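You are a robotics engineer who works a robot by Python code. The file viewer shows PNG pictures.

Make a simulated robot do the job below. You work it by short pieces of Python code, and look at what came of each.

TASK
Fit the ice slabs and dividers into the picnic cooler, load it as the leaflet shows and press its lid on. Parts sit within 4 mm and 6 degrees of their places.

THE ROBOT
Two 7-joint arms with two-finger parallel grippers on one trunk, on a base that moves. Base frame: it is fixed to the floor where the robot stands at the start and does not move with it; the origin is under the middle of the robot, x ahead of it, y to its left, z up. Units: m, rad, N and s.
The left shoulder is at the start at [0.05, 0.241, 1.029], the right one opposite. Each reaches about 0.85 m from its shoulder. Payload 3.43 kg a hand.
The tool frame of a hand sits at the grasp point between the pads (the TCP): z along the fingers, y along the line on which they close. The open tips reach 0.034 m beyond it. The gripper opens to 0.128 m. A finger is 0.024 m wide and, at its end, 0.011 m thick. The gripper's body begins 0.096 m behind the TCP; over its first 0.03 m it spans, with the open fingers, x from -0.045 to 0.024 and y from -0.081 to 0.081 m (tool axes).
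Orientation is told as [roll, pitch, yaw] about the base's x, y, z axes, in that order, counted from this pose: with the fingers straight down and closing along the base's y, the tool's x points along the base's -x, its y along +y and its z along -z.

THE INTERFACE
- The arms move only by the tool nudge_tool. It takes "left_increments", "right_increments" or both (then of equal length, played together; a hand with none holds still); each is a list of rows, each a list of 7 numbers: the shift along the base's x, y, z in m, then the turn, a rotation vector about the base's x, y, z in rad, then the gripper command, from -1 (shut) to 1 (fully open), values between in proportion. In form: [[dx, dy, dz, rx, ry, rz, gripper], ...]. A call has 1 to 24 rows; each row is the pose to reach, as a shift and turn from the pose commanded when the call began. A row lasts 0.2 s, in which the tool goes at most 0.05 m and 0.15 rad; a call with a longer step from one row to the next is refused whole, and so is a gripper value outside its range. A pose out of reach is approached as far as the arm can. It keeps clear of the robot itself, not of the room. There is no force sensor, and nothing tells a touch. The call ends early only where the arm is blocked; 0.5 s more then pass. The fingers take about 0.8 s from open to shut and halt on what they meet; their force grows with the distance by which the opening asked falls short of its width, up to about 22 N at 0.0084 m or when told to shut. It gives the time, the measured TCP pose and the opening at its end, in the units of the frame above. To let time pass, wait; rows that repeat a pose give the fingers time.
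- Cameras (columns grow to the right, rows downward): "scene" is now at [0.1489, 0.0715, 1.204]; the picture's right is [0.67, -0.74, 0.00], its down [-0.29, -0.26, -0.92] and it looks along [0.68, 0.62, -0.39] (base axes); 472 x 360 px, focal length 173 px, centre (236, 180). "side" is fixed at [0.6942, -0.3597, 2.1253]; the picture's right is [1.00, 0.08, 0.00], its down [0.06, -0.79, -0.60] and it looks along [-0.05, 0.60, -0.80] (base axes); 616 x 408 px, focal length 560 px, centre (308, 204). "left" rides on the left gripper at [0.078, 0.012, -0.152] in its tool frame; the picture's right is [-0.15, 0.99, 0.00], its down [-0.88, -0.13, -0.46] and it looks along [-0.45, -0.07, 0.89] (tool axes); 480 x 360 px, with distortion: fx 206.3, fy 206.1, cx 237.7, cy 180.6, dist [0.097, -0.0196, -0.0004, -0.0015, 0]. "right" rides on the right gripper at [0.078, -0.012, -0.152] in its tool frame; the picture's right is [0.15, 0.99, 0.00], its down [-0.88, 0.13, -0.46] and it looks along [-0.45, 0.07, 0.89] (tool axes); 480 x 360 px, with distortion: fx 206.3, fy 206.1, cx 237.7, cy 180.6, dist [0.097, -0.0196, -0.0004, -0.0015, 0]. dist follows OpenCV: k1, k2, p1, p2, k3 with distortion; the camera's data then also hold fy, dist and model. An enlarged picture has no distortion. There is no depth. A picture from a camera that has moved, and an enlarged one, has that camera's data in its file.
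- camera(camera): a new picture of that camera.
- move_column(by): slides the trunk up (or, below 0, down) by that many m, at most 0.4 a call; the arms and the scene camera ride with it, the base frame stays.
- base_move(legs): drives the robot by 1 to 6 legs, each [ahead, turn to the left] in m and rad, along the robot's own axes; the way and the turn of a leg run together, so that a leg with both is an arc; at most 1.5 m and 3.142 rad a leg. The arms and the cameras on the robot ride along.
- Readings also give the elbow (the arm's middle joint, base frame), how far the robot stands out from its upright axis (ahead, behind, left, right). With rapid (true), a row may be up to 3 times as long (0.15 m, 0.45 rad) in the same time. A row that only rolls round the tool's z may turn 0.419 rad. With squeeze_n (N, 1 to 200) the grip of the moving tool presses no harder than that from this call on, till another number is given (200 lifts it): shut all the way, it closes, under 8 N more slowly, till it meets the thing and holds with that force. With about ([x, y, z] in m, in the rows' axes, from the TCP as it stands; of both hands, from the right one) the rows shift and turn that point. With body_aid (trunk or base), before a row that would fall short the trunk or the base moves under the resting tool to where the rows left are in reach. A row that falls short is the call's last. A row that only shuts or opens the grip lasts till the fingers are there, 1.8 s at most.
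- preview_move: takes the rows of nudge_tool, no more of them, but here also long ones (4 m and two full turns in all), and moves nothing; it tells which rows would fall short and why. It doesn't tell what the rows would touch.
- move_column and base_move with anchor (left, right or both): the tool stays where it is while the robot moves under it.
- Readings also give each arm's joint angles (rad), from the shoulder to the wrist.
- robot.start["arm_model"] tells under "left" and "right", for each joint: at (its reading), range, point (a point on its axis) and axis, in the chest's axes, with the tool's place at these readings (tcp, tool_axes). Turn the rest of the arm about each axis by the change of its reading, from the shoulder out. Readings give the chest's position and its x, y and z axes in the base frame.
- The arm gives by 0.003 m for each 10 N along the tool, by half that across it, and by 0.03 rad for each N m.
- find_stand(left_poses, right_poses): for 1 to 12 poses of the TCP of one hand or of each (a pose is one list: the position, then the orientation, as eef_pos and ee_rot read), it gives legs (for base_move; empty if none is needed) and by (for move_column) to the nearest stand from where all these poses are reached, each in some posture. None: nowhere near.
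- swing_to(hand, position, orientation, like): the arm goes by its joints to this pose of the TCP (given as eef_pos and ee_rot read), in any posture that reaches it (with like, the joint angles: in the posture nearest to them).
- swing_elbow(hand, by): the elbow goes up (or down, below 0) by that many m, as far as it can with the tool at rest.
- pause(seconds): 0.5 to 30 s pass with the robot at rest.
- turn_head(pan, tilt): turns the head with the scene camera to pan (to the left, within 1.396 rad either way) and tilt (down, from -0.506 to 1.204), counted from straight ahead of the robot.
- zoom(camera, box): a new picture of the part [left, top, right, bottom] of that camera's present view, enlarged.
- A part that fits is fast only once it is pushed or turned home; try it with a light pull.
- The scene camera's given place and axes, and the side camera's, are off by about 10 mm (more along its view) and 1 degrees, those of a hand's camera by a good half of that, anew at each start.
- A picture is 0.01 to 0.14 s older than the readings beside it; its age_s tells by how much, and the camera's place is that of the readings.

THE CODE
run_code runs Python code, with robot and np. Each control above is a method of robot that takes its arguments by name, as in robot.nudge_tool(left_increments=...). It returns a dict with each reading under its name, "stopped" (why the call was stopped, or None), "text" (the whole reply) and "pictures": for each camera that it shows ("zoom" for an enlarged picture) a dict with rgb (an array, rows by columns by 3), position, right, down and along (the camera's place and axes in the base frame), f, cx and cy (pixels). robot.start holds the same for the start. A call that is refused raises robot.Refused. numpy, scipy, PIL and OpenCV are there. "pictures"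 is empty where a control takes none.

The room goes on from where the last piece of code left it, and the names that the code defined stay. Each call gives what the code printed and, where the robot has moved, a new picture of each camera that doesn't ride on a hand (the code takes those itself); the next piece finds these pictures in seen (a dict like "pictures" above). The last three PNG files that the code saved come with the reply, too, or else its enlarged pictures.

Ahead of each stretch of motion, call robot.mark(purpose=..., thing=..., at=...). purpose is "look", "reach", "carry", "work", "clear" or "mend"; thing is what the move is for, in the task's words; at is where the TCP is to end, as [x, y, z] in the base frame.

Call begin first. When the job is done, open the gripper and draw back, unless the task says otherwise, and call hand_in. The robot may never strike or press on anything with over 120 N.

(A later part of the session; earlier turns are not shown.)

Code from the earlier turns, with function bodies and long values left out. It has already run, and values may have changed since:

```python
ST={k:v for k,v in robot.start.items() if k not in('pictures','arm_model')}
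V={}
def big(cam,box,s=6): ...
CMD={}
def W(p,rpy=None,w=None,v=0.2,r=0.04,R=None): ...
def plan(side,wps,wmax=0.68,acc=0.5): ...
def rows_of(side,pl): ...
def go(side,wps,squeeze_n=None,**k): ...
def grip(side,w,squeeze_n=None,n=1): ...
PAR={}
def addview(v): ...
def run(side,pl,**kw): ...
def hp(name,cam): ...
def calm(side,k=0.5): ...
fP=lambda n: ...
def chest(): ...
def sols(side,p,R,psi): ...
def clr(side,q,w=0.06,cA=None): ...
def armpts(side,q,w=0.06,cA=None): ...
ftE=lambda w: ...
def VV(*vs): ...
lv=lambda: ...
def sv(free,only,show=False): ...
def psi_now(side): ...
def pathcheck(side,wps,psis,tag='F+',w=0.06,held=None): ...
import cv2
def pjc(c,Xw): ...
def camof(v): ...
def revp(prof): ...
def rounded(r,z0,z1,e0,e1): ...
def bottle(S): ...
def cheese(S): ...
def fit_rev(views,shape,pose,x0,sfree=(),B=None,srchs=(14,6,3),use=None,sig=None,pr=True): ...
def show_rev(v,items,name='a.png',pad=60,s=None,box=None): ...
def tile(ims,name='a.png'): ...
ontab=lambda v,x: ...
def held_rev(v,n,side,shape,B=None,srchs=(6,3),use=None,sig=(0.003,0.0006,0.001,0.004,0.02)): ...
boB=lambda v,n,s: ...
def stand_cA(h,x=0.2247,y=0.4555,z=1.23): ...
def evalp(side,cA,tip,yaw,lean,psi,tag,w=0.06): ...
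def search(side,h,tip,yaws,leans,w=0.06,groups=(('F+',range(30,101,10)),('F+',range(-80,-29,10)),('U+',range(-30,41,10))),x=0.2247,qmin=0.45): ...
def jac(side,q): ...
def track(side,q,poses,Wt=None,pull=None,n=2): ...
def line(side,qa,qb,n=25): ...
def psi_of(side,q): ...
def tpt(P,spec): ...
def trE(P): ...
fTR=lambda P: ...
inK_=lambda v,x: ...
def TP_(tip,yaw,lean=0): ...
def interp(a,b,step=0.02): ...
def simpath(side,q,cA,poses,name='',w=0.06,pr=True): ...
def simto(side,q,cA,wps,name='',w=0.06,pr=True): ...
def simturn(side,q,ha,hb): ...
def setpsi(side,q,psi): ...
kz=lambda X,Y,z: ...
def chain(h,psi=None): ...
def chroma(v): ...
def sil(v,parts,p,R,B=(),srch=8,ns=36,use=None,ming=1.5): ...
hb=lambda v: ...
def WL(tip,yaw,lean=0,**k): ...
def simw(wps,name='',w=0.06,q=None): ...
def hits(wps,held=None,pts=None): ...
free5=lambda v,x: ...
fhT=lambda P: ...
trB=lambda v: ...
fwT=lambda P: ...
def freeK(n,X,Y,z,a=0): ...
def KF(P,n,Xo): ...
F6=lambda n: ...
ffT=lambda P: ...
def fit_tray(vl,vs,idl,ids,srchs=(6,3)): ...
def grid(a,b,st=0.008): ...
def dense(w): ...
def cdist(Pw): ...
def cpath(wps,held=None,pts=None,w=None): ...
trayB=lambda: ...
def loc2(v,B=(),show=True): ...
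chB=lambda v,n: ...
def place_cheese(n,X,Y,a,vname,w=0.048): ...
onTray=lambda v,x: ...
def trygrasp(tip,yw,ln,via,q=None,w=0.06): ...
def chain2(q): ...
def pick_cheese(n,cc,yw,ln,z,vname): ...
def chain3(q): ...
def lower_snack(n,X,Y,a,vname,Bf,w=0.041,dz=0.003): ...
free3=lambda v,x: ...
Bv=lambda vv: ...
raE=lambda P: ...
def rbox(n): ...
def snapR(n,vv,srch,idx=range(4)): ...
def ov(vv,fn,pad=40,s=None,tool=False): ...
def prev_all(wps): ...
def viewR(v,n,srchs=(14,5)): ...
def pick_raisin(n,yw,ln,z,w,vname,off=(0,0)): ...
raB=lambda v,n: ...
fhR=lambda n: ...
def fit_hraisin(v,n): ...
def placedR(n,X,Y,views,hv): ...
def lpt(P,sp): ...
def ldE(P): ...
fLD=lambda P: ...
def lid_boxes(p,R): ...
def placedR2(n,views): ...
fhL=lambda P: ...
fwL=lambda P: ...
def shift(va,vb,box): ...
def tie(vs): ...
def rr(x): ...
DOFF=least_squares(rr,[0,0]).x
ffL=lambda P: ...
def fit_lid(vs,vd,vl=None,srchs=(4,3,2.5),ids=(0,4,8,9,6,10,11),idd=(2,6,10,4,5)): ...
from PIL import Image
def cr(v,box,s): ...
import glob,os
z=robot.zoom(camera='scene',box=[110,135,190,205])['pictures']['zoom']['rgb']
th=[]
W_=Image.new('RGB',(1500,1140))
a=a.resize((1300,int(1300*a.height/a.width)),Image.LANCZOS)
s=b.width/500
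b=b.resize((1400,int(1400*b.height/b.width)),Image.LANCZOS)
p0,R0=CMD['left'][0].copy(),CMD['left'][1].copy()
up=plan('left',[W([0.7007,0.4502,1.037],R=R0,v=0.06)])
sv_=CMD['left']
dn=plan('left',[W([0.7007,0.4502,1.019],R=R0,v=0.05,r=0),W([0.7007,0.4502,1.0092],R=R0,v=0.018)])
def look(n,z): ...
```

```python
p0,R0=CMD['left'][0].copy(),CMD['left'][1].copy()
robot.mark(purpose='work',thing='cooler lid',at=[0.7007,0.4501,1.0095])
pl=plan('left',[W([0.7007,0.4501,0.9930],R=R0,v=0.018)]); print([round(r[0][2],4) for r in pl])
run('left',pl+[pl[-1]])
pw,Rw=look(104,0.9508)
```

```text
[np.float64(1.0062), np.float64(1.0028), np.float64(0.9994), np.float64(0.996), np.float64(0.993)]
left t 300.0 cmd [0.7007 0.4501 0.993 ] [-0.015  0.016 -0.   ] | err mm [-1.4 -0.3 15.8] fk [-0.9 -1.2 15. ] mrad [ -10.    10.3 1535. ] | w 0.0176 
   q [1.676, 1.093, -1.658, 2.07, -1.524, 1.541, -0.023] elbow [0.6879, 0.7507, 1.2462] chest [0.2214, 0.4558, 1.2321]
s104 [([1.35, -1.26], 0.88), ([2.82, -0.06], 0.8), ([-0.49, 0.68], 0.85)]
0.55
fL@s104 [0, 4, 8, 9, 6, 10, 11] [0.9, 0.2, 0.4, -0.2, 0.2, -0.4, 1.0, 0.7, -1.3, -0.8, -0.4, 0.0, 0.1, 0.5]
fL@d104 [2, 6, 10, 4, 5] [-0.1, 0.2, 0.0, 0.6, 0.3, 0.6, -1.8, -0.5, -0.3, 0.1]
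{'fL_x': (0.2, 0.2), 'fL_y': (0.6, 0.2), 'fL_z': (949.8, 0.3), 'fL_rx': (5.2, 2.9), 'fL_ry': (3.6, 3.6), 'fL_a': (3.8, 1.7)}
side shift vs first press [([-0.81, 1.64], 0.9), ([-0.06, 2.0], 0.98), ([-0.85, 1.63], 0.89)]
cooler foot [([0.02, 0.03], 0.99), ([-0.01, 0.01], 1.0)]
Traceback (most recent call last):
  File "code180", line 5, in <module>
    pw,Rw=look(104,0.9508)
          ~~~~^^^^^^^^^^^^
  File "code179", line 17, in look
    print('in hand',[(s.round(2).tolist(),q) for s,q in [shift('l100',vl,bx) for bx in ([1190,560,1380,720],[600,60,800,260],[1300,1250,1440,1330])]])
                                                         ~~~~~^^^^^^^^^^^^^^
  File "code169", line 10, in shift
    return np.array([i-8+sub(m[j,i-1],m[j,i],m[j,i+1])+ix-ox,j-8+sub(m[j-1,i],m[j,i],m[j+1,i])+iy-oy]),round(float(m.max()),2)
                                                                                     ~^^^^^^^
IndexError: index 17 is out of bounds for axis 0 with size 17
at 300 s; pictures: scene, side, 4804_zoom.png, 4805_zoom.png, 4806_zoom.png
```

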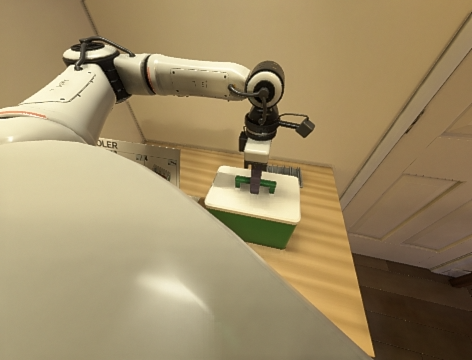

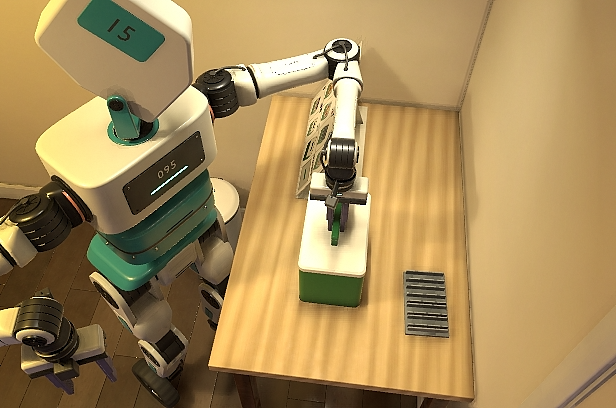

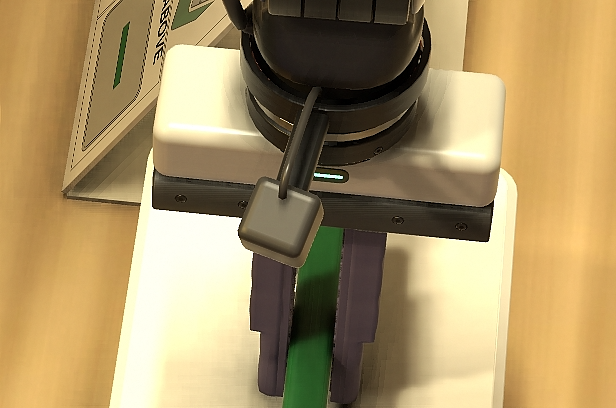

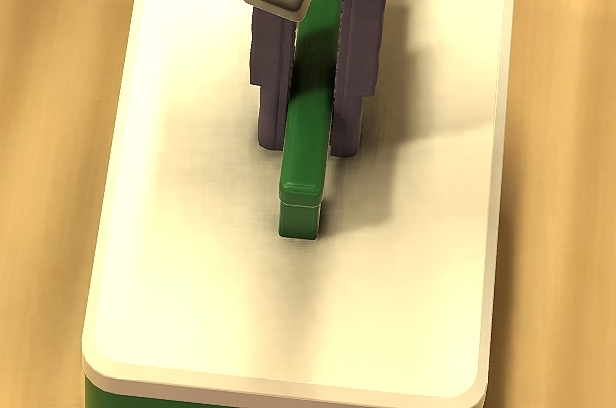

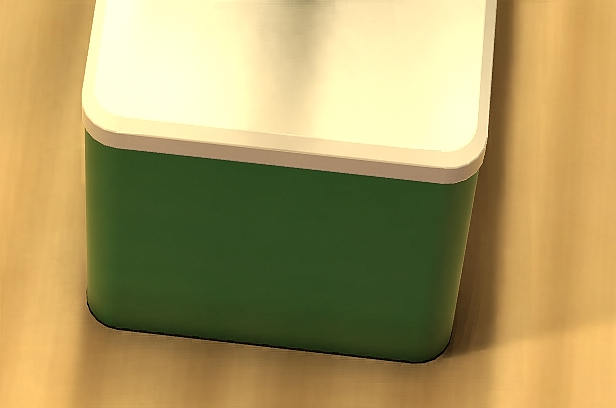

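```python
def shiftw(va,vb,box,m_=30):
    A=cv2.cvtColor(V[va]['rgb'],cv2.COLOR_RGB2GRAY).astype(np.float32); Bm=cv2.cvtColor(V[vb]['rgb'],cv2.COLOR_RGB2GRAY).astype(np.float32)
    gm=lambda I:np.hypot(cv2.Sobel(I,cv2.CV_32F,1,0),cv2.Sobel(I,cv2.CV_32F,0,1))
    A,Bm=gm(A),gm(Bm); ox,oy=V[vb]['cx']-V[va]['cx'],V[vb]['cy']-V[va]['cy']; ix,iy=int(round(ox)),int(round(oy))
    t=A[box[1]:box[3],box[0]:box[2]]; s=Bm[box[1]+iy-m_:box[3]+iy+m_,box[0]+ix-m_:box[2]+ix+m_]
    m=cv2.matchTemplate(s,t,cv2.TM_CCOEFF_NORMED); j,i=np.unravel_index(m[1:-1,1:-1].argmax(),m[1:-1,1:-1].shape); i+=1;j+=1
    sub=lambda a,b,c:0.5*(a-c)/(a-2*b+c)
    return np.array([i-m_+sub(m[j,i-1],m[j,i],m[j,i+1])+ix-ox,j-m_+sub(m[j-1,i],m[j,i],m[j+1,i])+iy-oy]).round(2).tolist(),round(float(m.max()),2)
HBX=([1190,560,1380,720],[600,60,800,260],[1300,1250,1440,1330])
for v in ('l103','l104'): print(v,[shiftw('l100',v,b) for b in HBX])
# hand body vs lid in the side view
for v in ('d100','d101','d102','d103','d104'):
    print(v,'body',shiftw('d103',v,[160,110,500,250],10),'finger',shiftw('d103',v,[245,320,285,400],10),shiftw('d103',v,[325,320,385,400],10),'handle',shiftw('d103',v,[270,420,340,490],10))
for v in ('s100','s101','s102','s103','s104'):
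    print(v,'body',shiftw('s103',v,[315,120,485,240],20),'tip',shiftw('s103',v,[350,350,425,395],20),'handle',shiftw('s103',v,[260,260,320,355],20),shiftw('s103',v,[470,290,535,390],20),'foot',shiftw('s103',v,[500,720,580,790],20) if V[v]['rgb'].shape[0]>815 else None)
W_=Image.new('RGB',(1400,1100))
W_.paste(cr('s103',(560,490,700,600),5),(0,0));W_.paste(cr('s104',(560,490,700,600),5),(700,0));W_.paste(cr('s103',(330,300,470,410),5),(0,550));W_.paste(cr('s104',(330,300,470,410),5),(700,550));W_.save('a.png')
print(V['s104']['rgb'].shape)
```

```text
l103 [([-0.68, 0.36], 0.92), ([0.39, 2.78], 0.93), ([0.22, 0.69], 0.95)]
l104 [([-1.3, 4.09], 0.85), ([-1.09, 6.55], 0.94), ([0.97, 9.33], 0.91)]
d100 body ([4.08, -8.96], 0.88) finger ([1.29, -8.05], 0.9) ([1.39, -6.6], 0.81) handle ([1.07, -7.41], 0.88)
d101 body ([-0.17, 0.63], 0.87) finger ([0.12, 0.4], 0.93) ([0.13, 0.85], 0.92) handle ([0.0, 0.42], 0.91)
d102 body ([0.36, -2.96], 0.88) finger ([-1.97, -2.96], 0.96) ([-1.92, -1.99], 0.91) handle ([-2.1, -2.59], 0.88)
d103 body ([-0.0, 0.0], 1.0) finger ([-0.0, -0.01], 1.0) ([0.0, -0.0], 1.0) handle ([-0.0, -0.0], 1.0)
d104 body ([-2.48, 3.28], 0.84) finger ([-0.91, 4.66], 0.95) ([-1.0, 4.51], 0.89) handle ([-0.84, 2.01], 0.94)
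s100 body ([1.8, -19.92], 0.65) tip ([1.86, -11.28], 0.88) handle ([0.04, -12.56], 0.77) ([3.46, -12.71], 0.83) foot None
s101 body ([0.57, 0.1], 0.9) tip ([0.53, -0.21], 0.9) handle ([1.03, -0.15], 0.96) ([0.17, -0.03], 0.98) foot None
s102 body ([1.63, -5.91], 0.8) tip ([1.01, -1.75], 0.92) handle ([0.4, -2.29], 0.88) ([1.95, -2.1], 0.95) foot None
s103 body ([-0.0, 0.0], 1.0) tip ([-0.0, -0.0], 1.0) handle ([0.0, -0.0], 1.0) ([-0.0, -0.0], 1.0) foot None
s104 body ([-0.08, 6.79], 0.83) tip ([1.41, 3.26], 0.84) handle ([1.82, 1.83], 0.93) ([0.34, 1.59], 0.9) foot None
(780, 784, 3)
at 300 s; pictures: a.png
```

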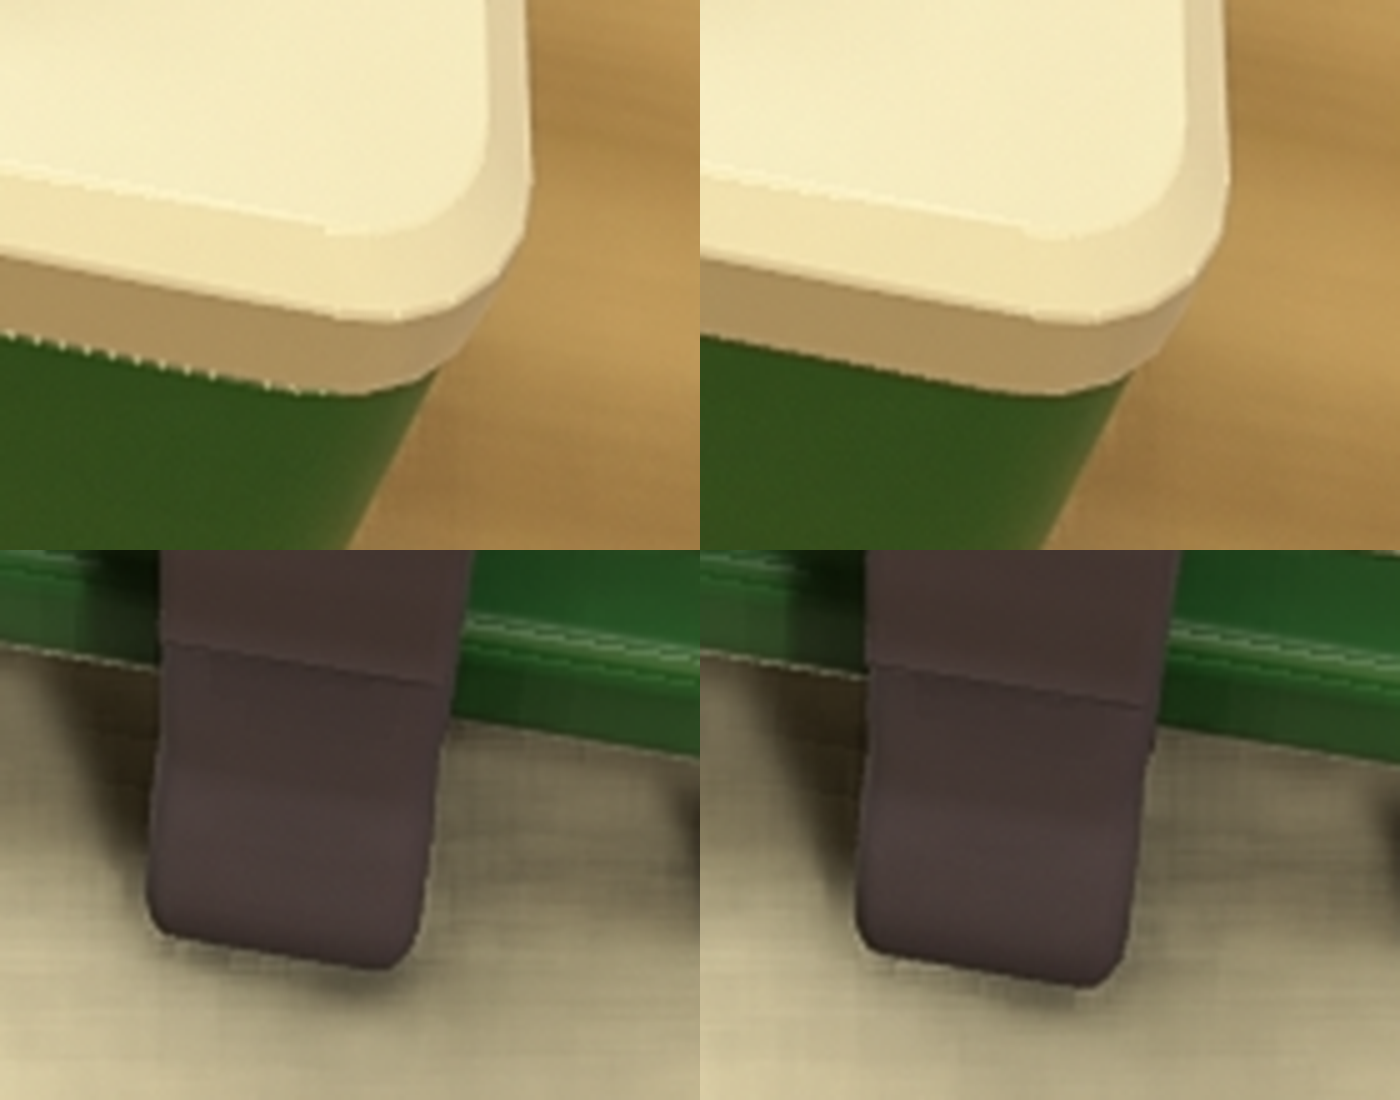

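```python
def look(n,z):
    vs,vd,vl='s%d'%n,'d%d'%n,'l%d'%n
    hp(vl,'left')
    V[vs]=big('scene',[190,130,320,260]); addview(vs); tie(vs)
    V[vd]=big('side',[285,165,385,315]); addview(vd); V[vd]['cx']+=DOFF[0]; V[vd]['cy']+=DOFF[1]
    PAR['fL_z']=z; PAR['fL_x']=0; PAR['fL_y']=0
    out=fit_lid(vs,vd,vl)
    print('side shift vs hard press',[shiftw('d104',vd,b,12) for b in ([420,600,510,670],[70,580,150,650],[270,420,340,490])])
    print('side finger',[shiftw('d104',vd,b,12) for b in ([245,320,285,400],[325,320,385,400])])
    print('cooler foot',[shiftw('d101',vd,b,12) for b in ([400,790,480,860],[75,760,150,830])])
    print('in hand',[shiftw('l104',vl,bx) for bx in HBX])
    W_=Image.new('RGB',(1400,1100))
    W_.paste(cr('s104',(560,490,700,600),5),(0,0));W_.paste(cr(vs,(560,490,700,600),5),(700,0));W_.paste(cr('d104',(400,590,520,700),5),(0,550));W_.paste(cr(vd,(400,590,520,700),5),(700,550));W_.save('a.png')
    return out
p0,R0=CMD['left'][0].copy(),CMD['left'][1].copy()
robot.mark(purpose='work',thing='cooler lid',at=[0.7007,0.4501,1.0103])
pl=plan('left',[W([0.7007,0.4501,1.006],R=R0,v=0.025,r=0),W([0.7007,0.4501,1.0103],R=R0,v=0.01)]); print([round(r[0][2],4) for r in pl])
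run('left',pl)
pw,Rw=look(105,0.9508)
```

```text
[np.float64(0.9973), np.float64(1.0023), np.float64(1.0064), np.float64(1.0084), np.float64(1.0103)]
left t 301.2 cmd [0.7007 0.4501 1.0103] [-0.015  0.016 -0.   ] | err mm [-1.4 -0.3 -1.5] fk [-0.1 -1.7 -1.4] mrad [  -9.2   11.1 1535. ] | w 0.0176 
   q [1.677, 1.094, -1.653, 2.079, -1.52, 1.546, -0.016] elbow [0.6879, 0.7507, 1.2462] chest [0.2257, 0.4549, 1.2327]
s105 [([0.24, -0.06], 0.99), ([3.38, 1.84], 0.79), ([0.05, -0.41], 0.97)]
0.42
fL@s105 [0, 4, 8, 9, 6, 10, 11] [0.8, -0.5, 0.5, -0.9, 0.5, -0.8, 1.5, 0.9, -0.8, -0.5, 0.0, 0.2, -1.5, -0.7]
fL@d105 [2, 6, 10, 4, 5] [-0.3, 1.0, -0.2, 1.3, 0.1, 1.4, -1.6, 0.1, -0.2, 0.3]
{'fL_x': (0.2, 0.2), 'fL_y': (0.6, 0.2), 'fL_z': (950.7, 0.4), 'fL_rx': (9.2, 3.0), 'fL_ry': (-3.4, 3.7), 'fL_a': (4.3, 1.7)}
side shift vs hard press [([0.02, 0.01], 1.0), ([0.02, -0.02], 1.0), ([0.02, -0.01], 1.0)]
side finger [([0.01, -0.05], 0.99), ([-0.02, 0.02], 0.98)]
cooler foot [([0.03, 0.03], 0.99), ([-0.0, 0.01], 0.99)]
in hand [([-0.18, -0.05], 0.97), ([-1.89, -0.44], 0.95), ([-0.04, -0.25], 0.98)]
at 301 s; pictures: scene, side, a.png
```

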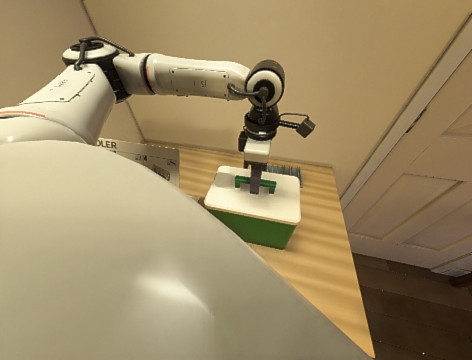

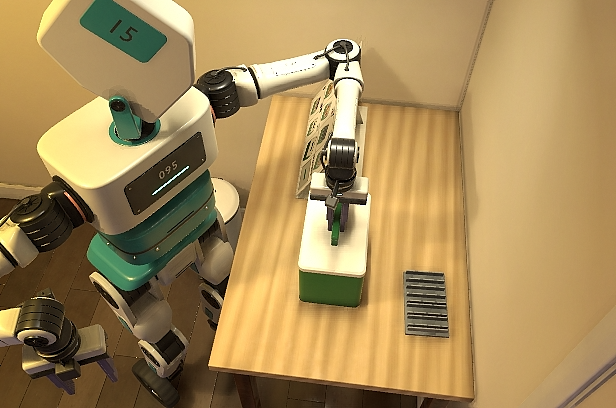

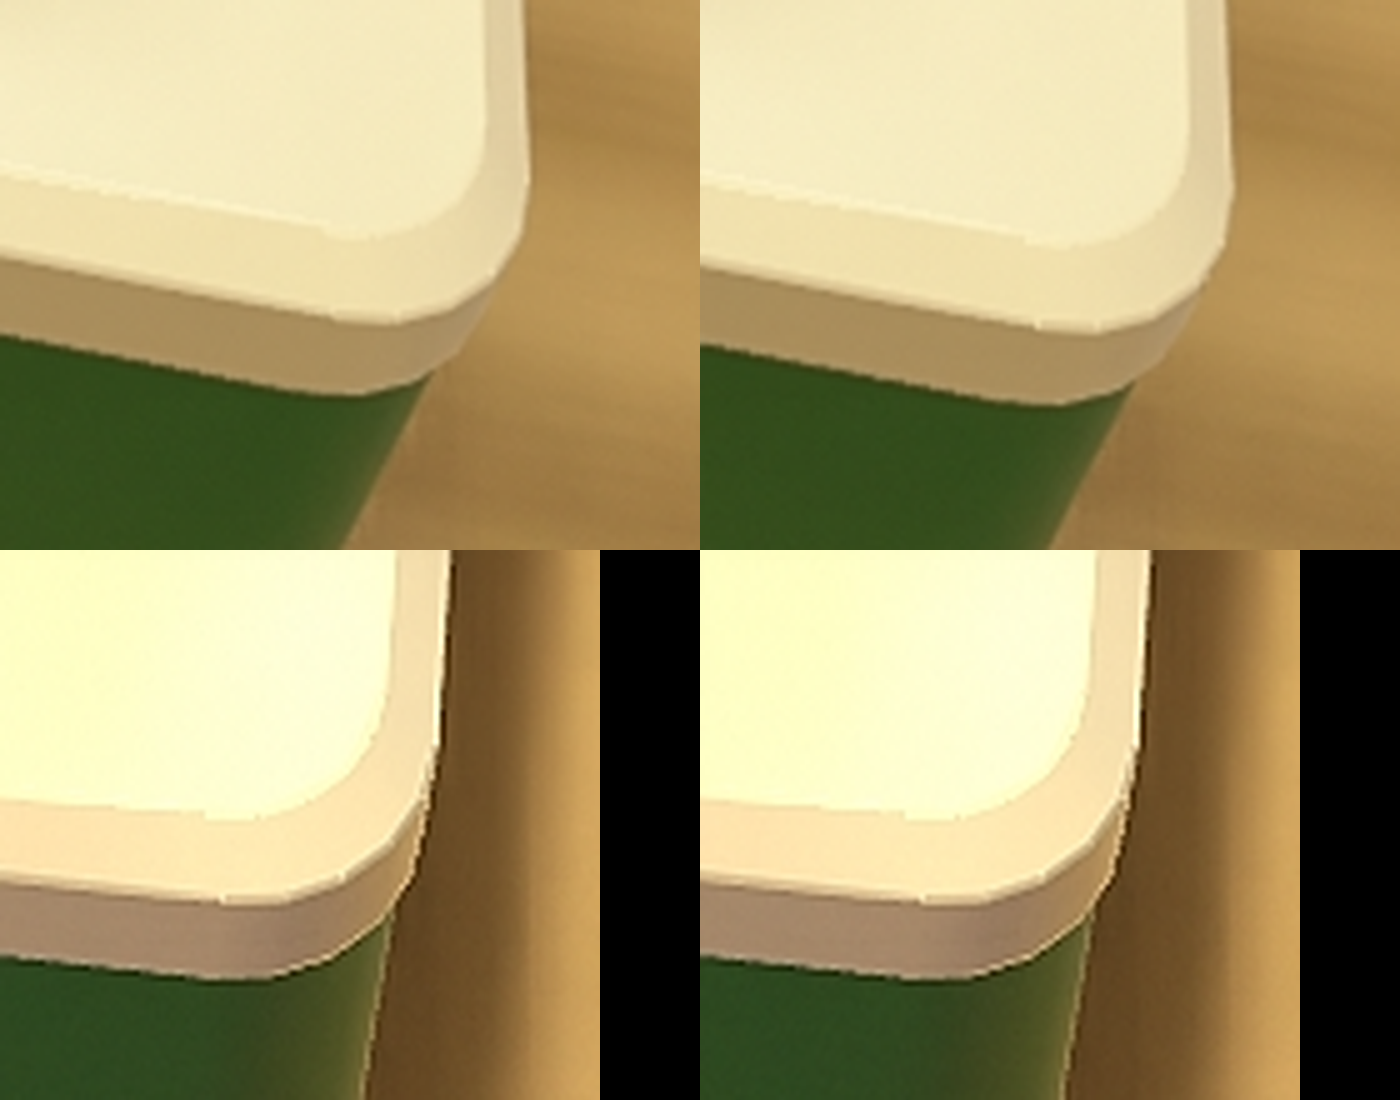

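```python
for v,c in (('s99',1.0253),('s100',1.0173),('s102',1.0132),('s103',1.0092),('s105',1.0103)):
    print(v,c,'body',shiftw('s102',v,[315,120,485,240],45),'step',shiftw('s102',v,[350,295,430,345],45),'fixed',shiftw('s102',v,[600,95,670,125],8))
for v,c in (('d99',1.0253),('d100',1.0173),('d102',1.0132),('d103',1.0092),('d105',1.0103)):
    print(v,c,'body',shiftw('d102',v,[160,110,500,250],20),'finger',shiftw('d102',v,[245,320,285,400],20),shiftw('d102',v,[325,320,385,400],20))
```

```text
s99 1.0253 body ([0.91, -34.28], 0.58) step ([1.03, -24.07], 0.84) fixed ([0.13, -5.04], 0.11)
s100 1.0173 body ([0.53, -15.07], 0.74) step ([0.68, -10.15], 0.87) fixed ([-5.73, -0.89], 0.06)
s102 1.0132 body ([-0.0, 0.0], 1.0) step ([-0.0, 0.0], 1.0) fixed ([-0.0, 0.0], 1.0)
s103 1.0092 body ([-1.61, 5.93], 0.8) step ([-1.17, 2.2], 0.9) fixed ([4.94, 5.85], 0.06)
s105 1.0103 body ([-2.78, 12.6], 0.68) step ([-0.96, 4.22], 0.83) fixed ([-0.14, 2.32], 0.08)
d99 1.0253 body ([7.63, -19.31], 0.78) finger ([6.2, -17.15], 0.92) ([6.87, -17.26], 0.88)
d100 1.0173 body ([3.79, -6.01], 0.94) finger ([3.21, -5.11], 0.93) ([3.23, -4.58], 0.87)
d102 1.0132 body ([-0.0, 0.0], 1.0) finger ([-0.0, -0.0], 1.0) ([0.01, -0.0], 1.0)
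d103 1.0092 body ([-0.34, 2.96], 0.88) finger ([1.97, 2.94], 0.96) ([1.94, 2.0], 0.91)
d105 1.0103 body ([-1.94, 6.66], 0.83) finger ([0.96, 7.42], 0.91) ([0.88, 6.6], 0.87)
at 301 s; pictures: none, as the robot has not moved
```

```python
p0,R0=CMD['left'][0].copy(),CMD['left'][1].copy()
for end in ([0.62,0.38,1.14],[0.64,0.36,1.13],[0.60,0.40,1.13]):
    wps=[W([0.7007,0.4501,1.075],R=R0,w=0.07,v=0.15,r=0.02),W(end,R=R0,w=0.07,v=0.2)]
    simw(wps,str(end),0.07)
    pl=plan('left',wps); print(len(pl),robot.preview_move(left_increments=rows_of('left',pl))['text'][:200])
```

```text
[0.62, 0.38, 1.14] arm leaf 0.128 wall 0.287 hand leaf 0.160 wall 0.282 margin 0.27 (q6) q [1.92, 0.78, -1.49, 2.04, -1.19, 1.74, 0.3] elb [0.701, 0.666, 1.315]
7 every row is in reach
[0.64, 0.36, 1.13] arm leaf 0.128 wall 0.287 hand leaf 0.160 wall 0.282 margin 0.28 (q6) q [1.89, 0.74, -1.51, 1.94, -1.24, 1.72, 0.24] elb [0.704, 0.651, 1.31]
7 every row is in reach
[0.6, 0.4, 1.13] arm leaf 0.128 wall 0.287 hand leaf 0.160 wall 0.282 margin 0.29 (q6) q [1.93, 0.83, -1.48, 2.15, -1.17, 1.71, 0.37] elb [0.7, 0.681, 1.312]
7 every row is in reach
at 301 s; pictures: scene, side
```

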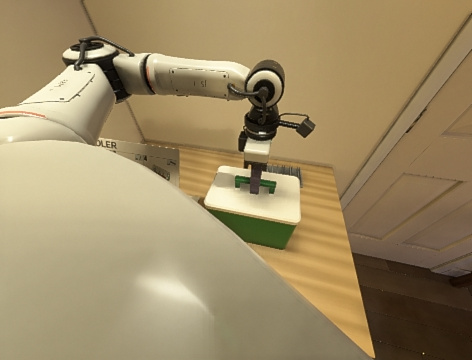

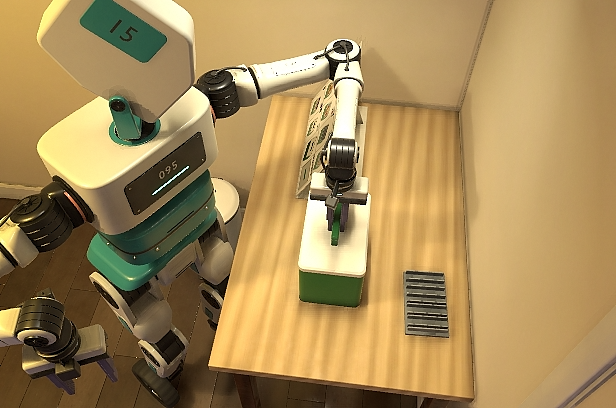

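```python
p0,R0=CMD['left'][0].copy(),CMD['left'][1].copy()
robot.mark(purpose='clear',thing='cooler lid',at=[0.62,0.38,1.14])
grip('left',0.07)
if ST['left_width']>0.05:
    go('left',[W([0.7007,0.4501,1.08],R=R0,w=0.07,v=0.15,r=0.02),W([0.62,0.38,1.14],R=R0,w=0.07,v=0.2)])
vs,vd='s106','d106'
V[vs]=big('scene',[190,130,320,260]); addview(vs); tie(vs)
V[vd]=big('side',[285,165,385,315]); addview(vd); V[vd]['cx']+=DOFF[0]; V[vd]['cy']+=DOFF[1]
print('side shift vs hard press',[shiftw('d104',vd,b,12) for b in ([420,600,510,670],[70,580,150,650],[270,420,340,490])])
print('cooler foot',[shiftw('d101',vd,b,12) for b in ([400,790,480,860],[75,760,150,830])])
Image.fromarray(V[vs]['rgb']).resize((1176,1170),Image.LANCZOS).save('a.png')
Image.fromarray(V[vd]['rgb']).save('b.png')
```

```text
left t 302.2 cmd [0.7007 0.4501 1.0103] [-0.015  0.016 -0.   ] | err mm [ 0.7 -1.2 -0.6] fk [ 1.  -1.1  1.8] mrad [  -2.9   11.  1535. ] | w 0.0697 
   q [1.681, 1.093, -1.649, 2.072, -1.513, 1.555, -0.019] elbow [0.6868, 0.7504, 1.2476] chest [0.2252, 0.455, 1.233]
left t 304.2 cmd [0.62 0.38 1.14] [-0.015  0.016 -0.   ] | err mm [ 0.4 -0.9  1.8] fk [ 0.4 -0.6  2.8] mrad [  -3.     9.4 1537. ] | w 0.0697 
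   q [1.951, 0.775, -1.511, 2.025, -1.178, 1.73, 0.297] elbow [0.6985, 0.6673, 1.3195] chest [0.2253, 0.455, 1.2329]
s106 [([0.36, -0.12], 0.97), ([3.8, 1.81], 0.84), ([0.09, -0.05], 0.38)]
0.43
side shift vs hard press [([0.0, -0.01], 1.0), ([0.04, -0.01], 0.94), ([-0.04, -0.01], 0.91)]
cooler foot [([0.03, 0.03], 0.99), ([0.0, 0.01], 0.99)]
at 304 s; pictures: scene, side, a.png, b.png
```

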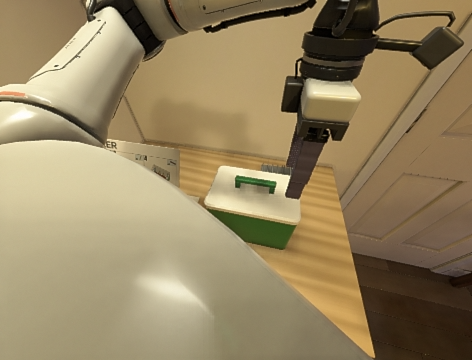

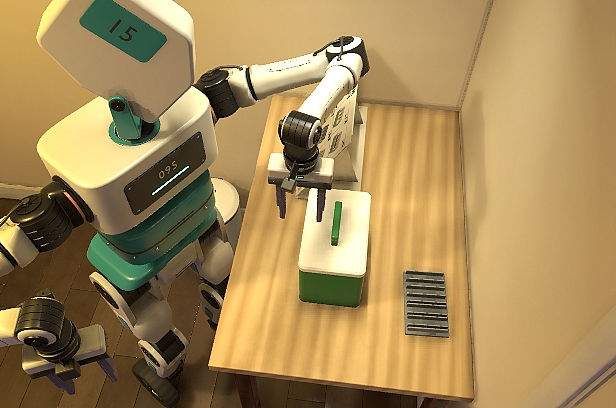

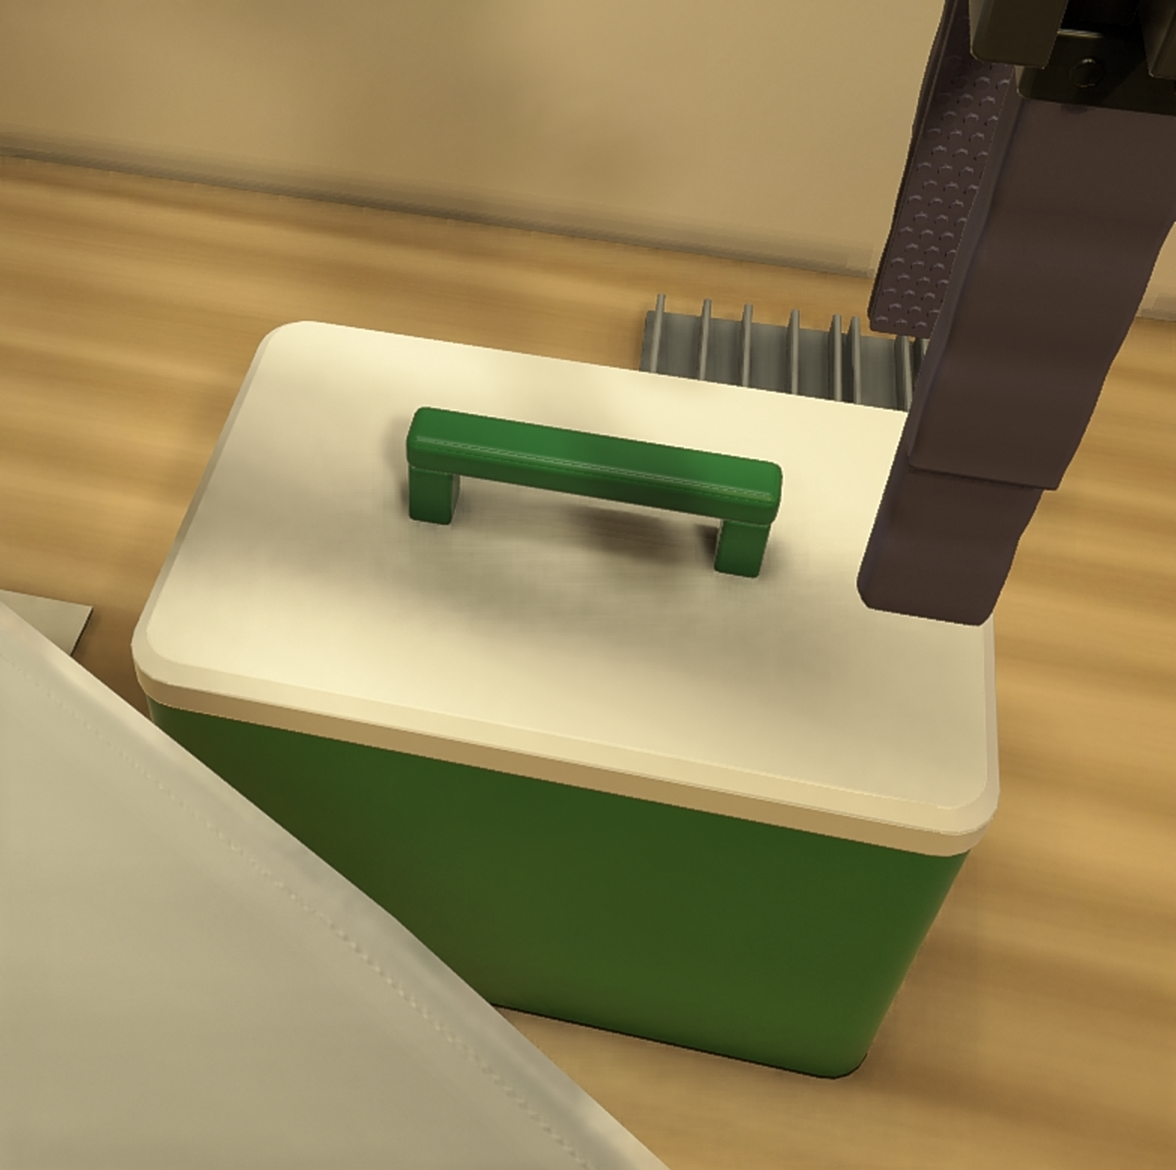

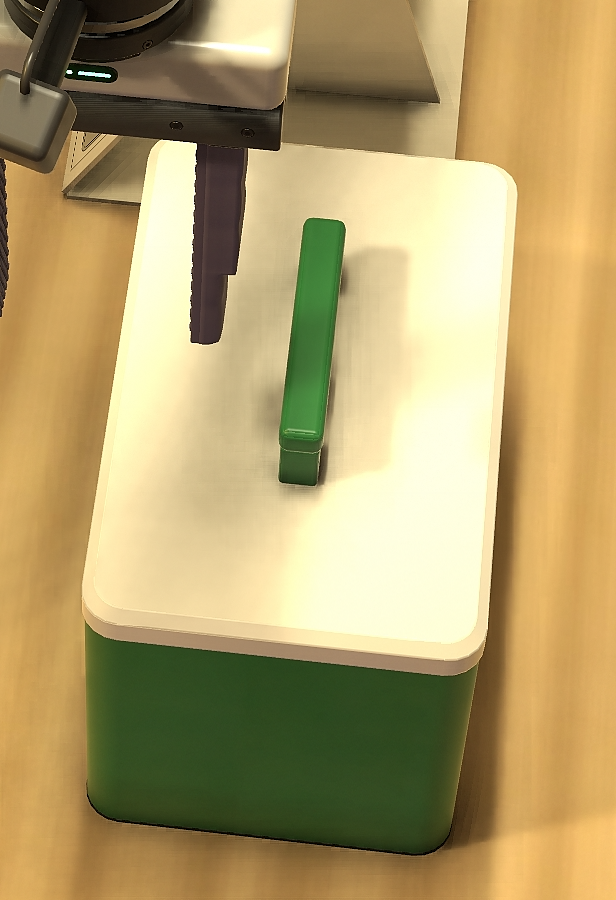

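```python
a=robot.start['pictures']['side']['rgb']; b=robot.camera(camera='side')['pictures']['side']['rgb']
box=(190,20,500,408)
W_=Image.new('RGB',(1550,970))
for i,x in enumerate((a,b)): W_.paste(Image.fromarray(x).crop(box).resize((775,970),Image.LANCZOS),(775*i,0))
W_.save('a.png')
hp('l106','left'); im=Image.fromarray(V['l106']['rgb']); im.thumbnail((1200,1200)); im.save('b.png')
```

```text
at 304 s; pictures: a.png, b.png
```

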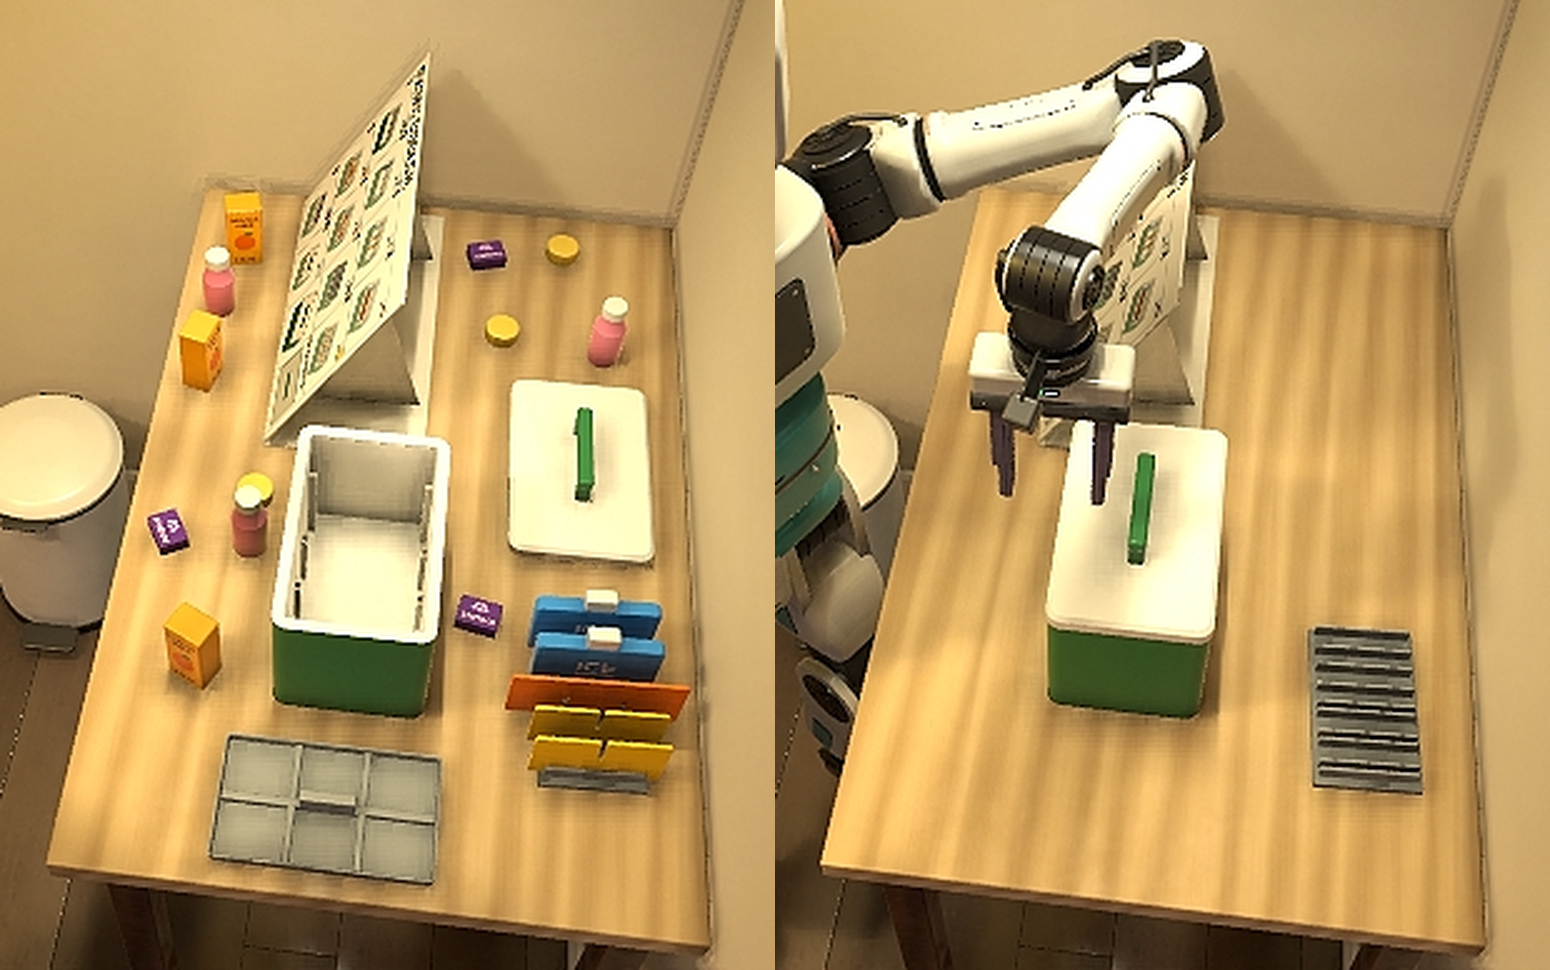

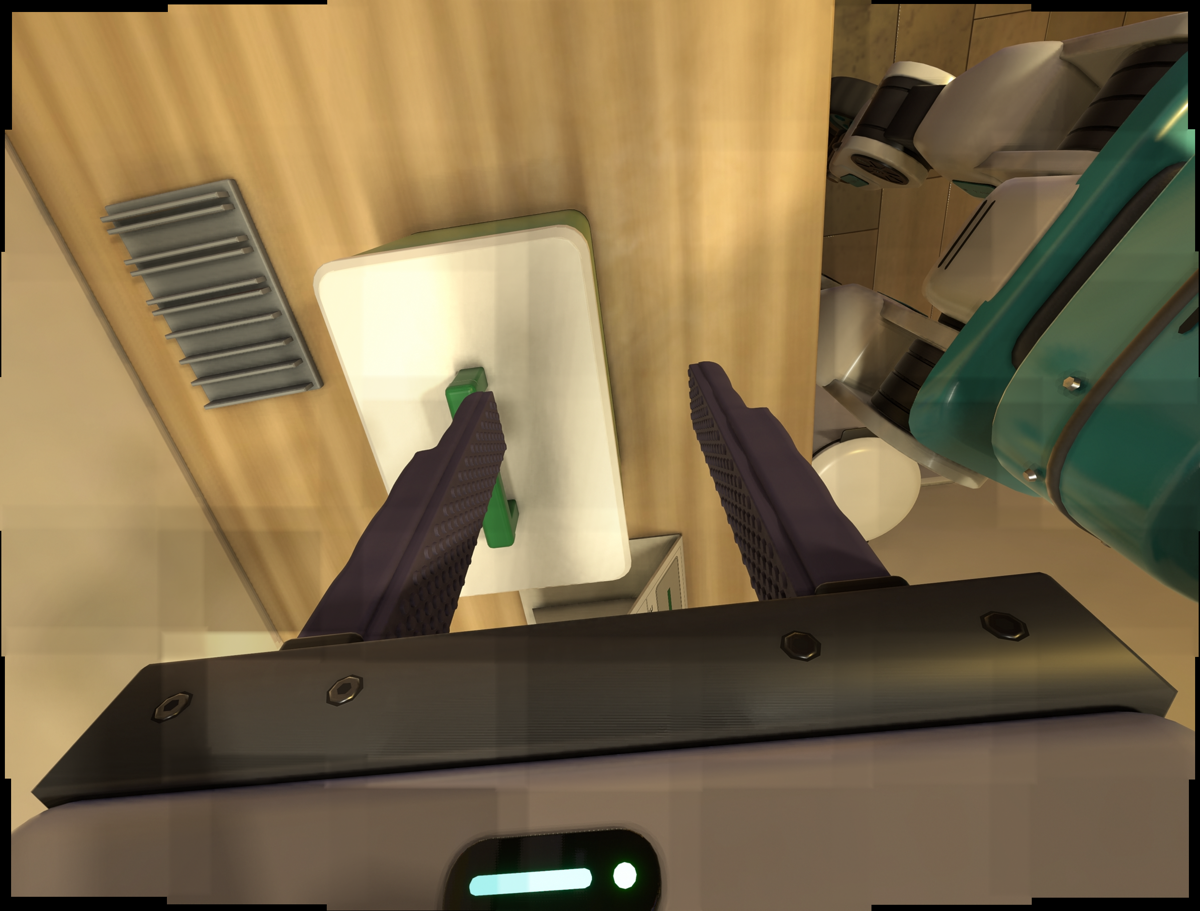

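Request:
hand_in()

```text
Handed in.
```

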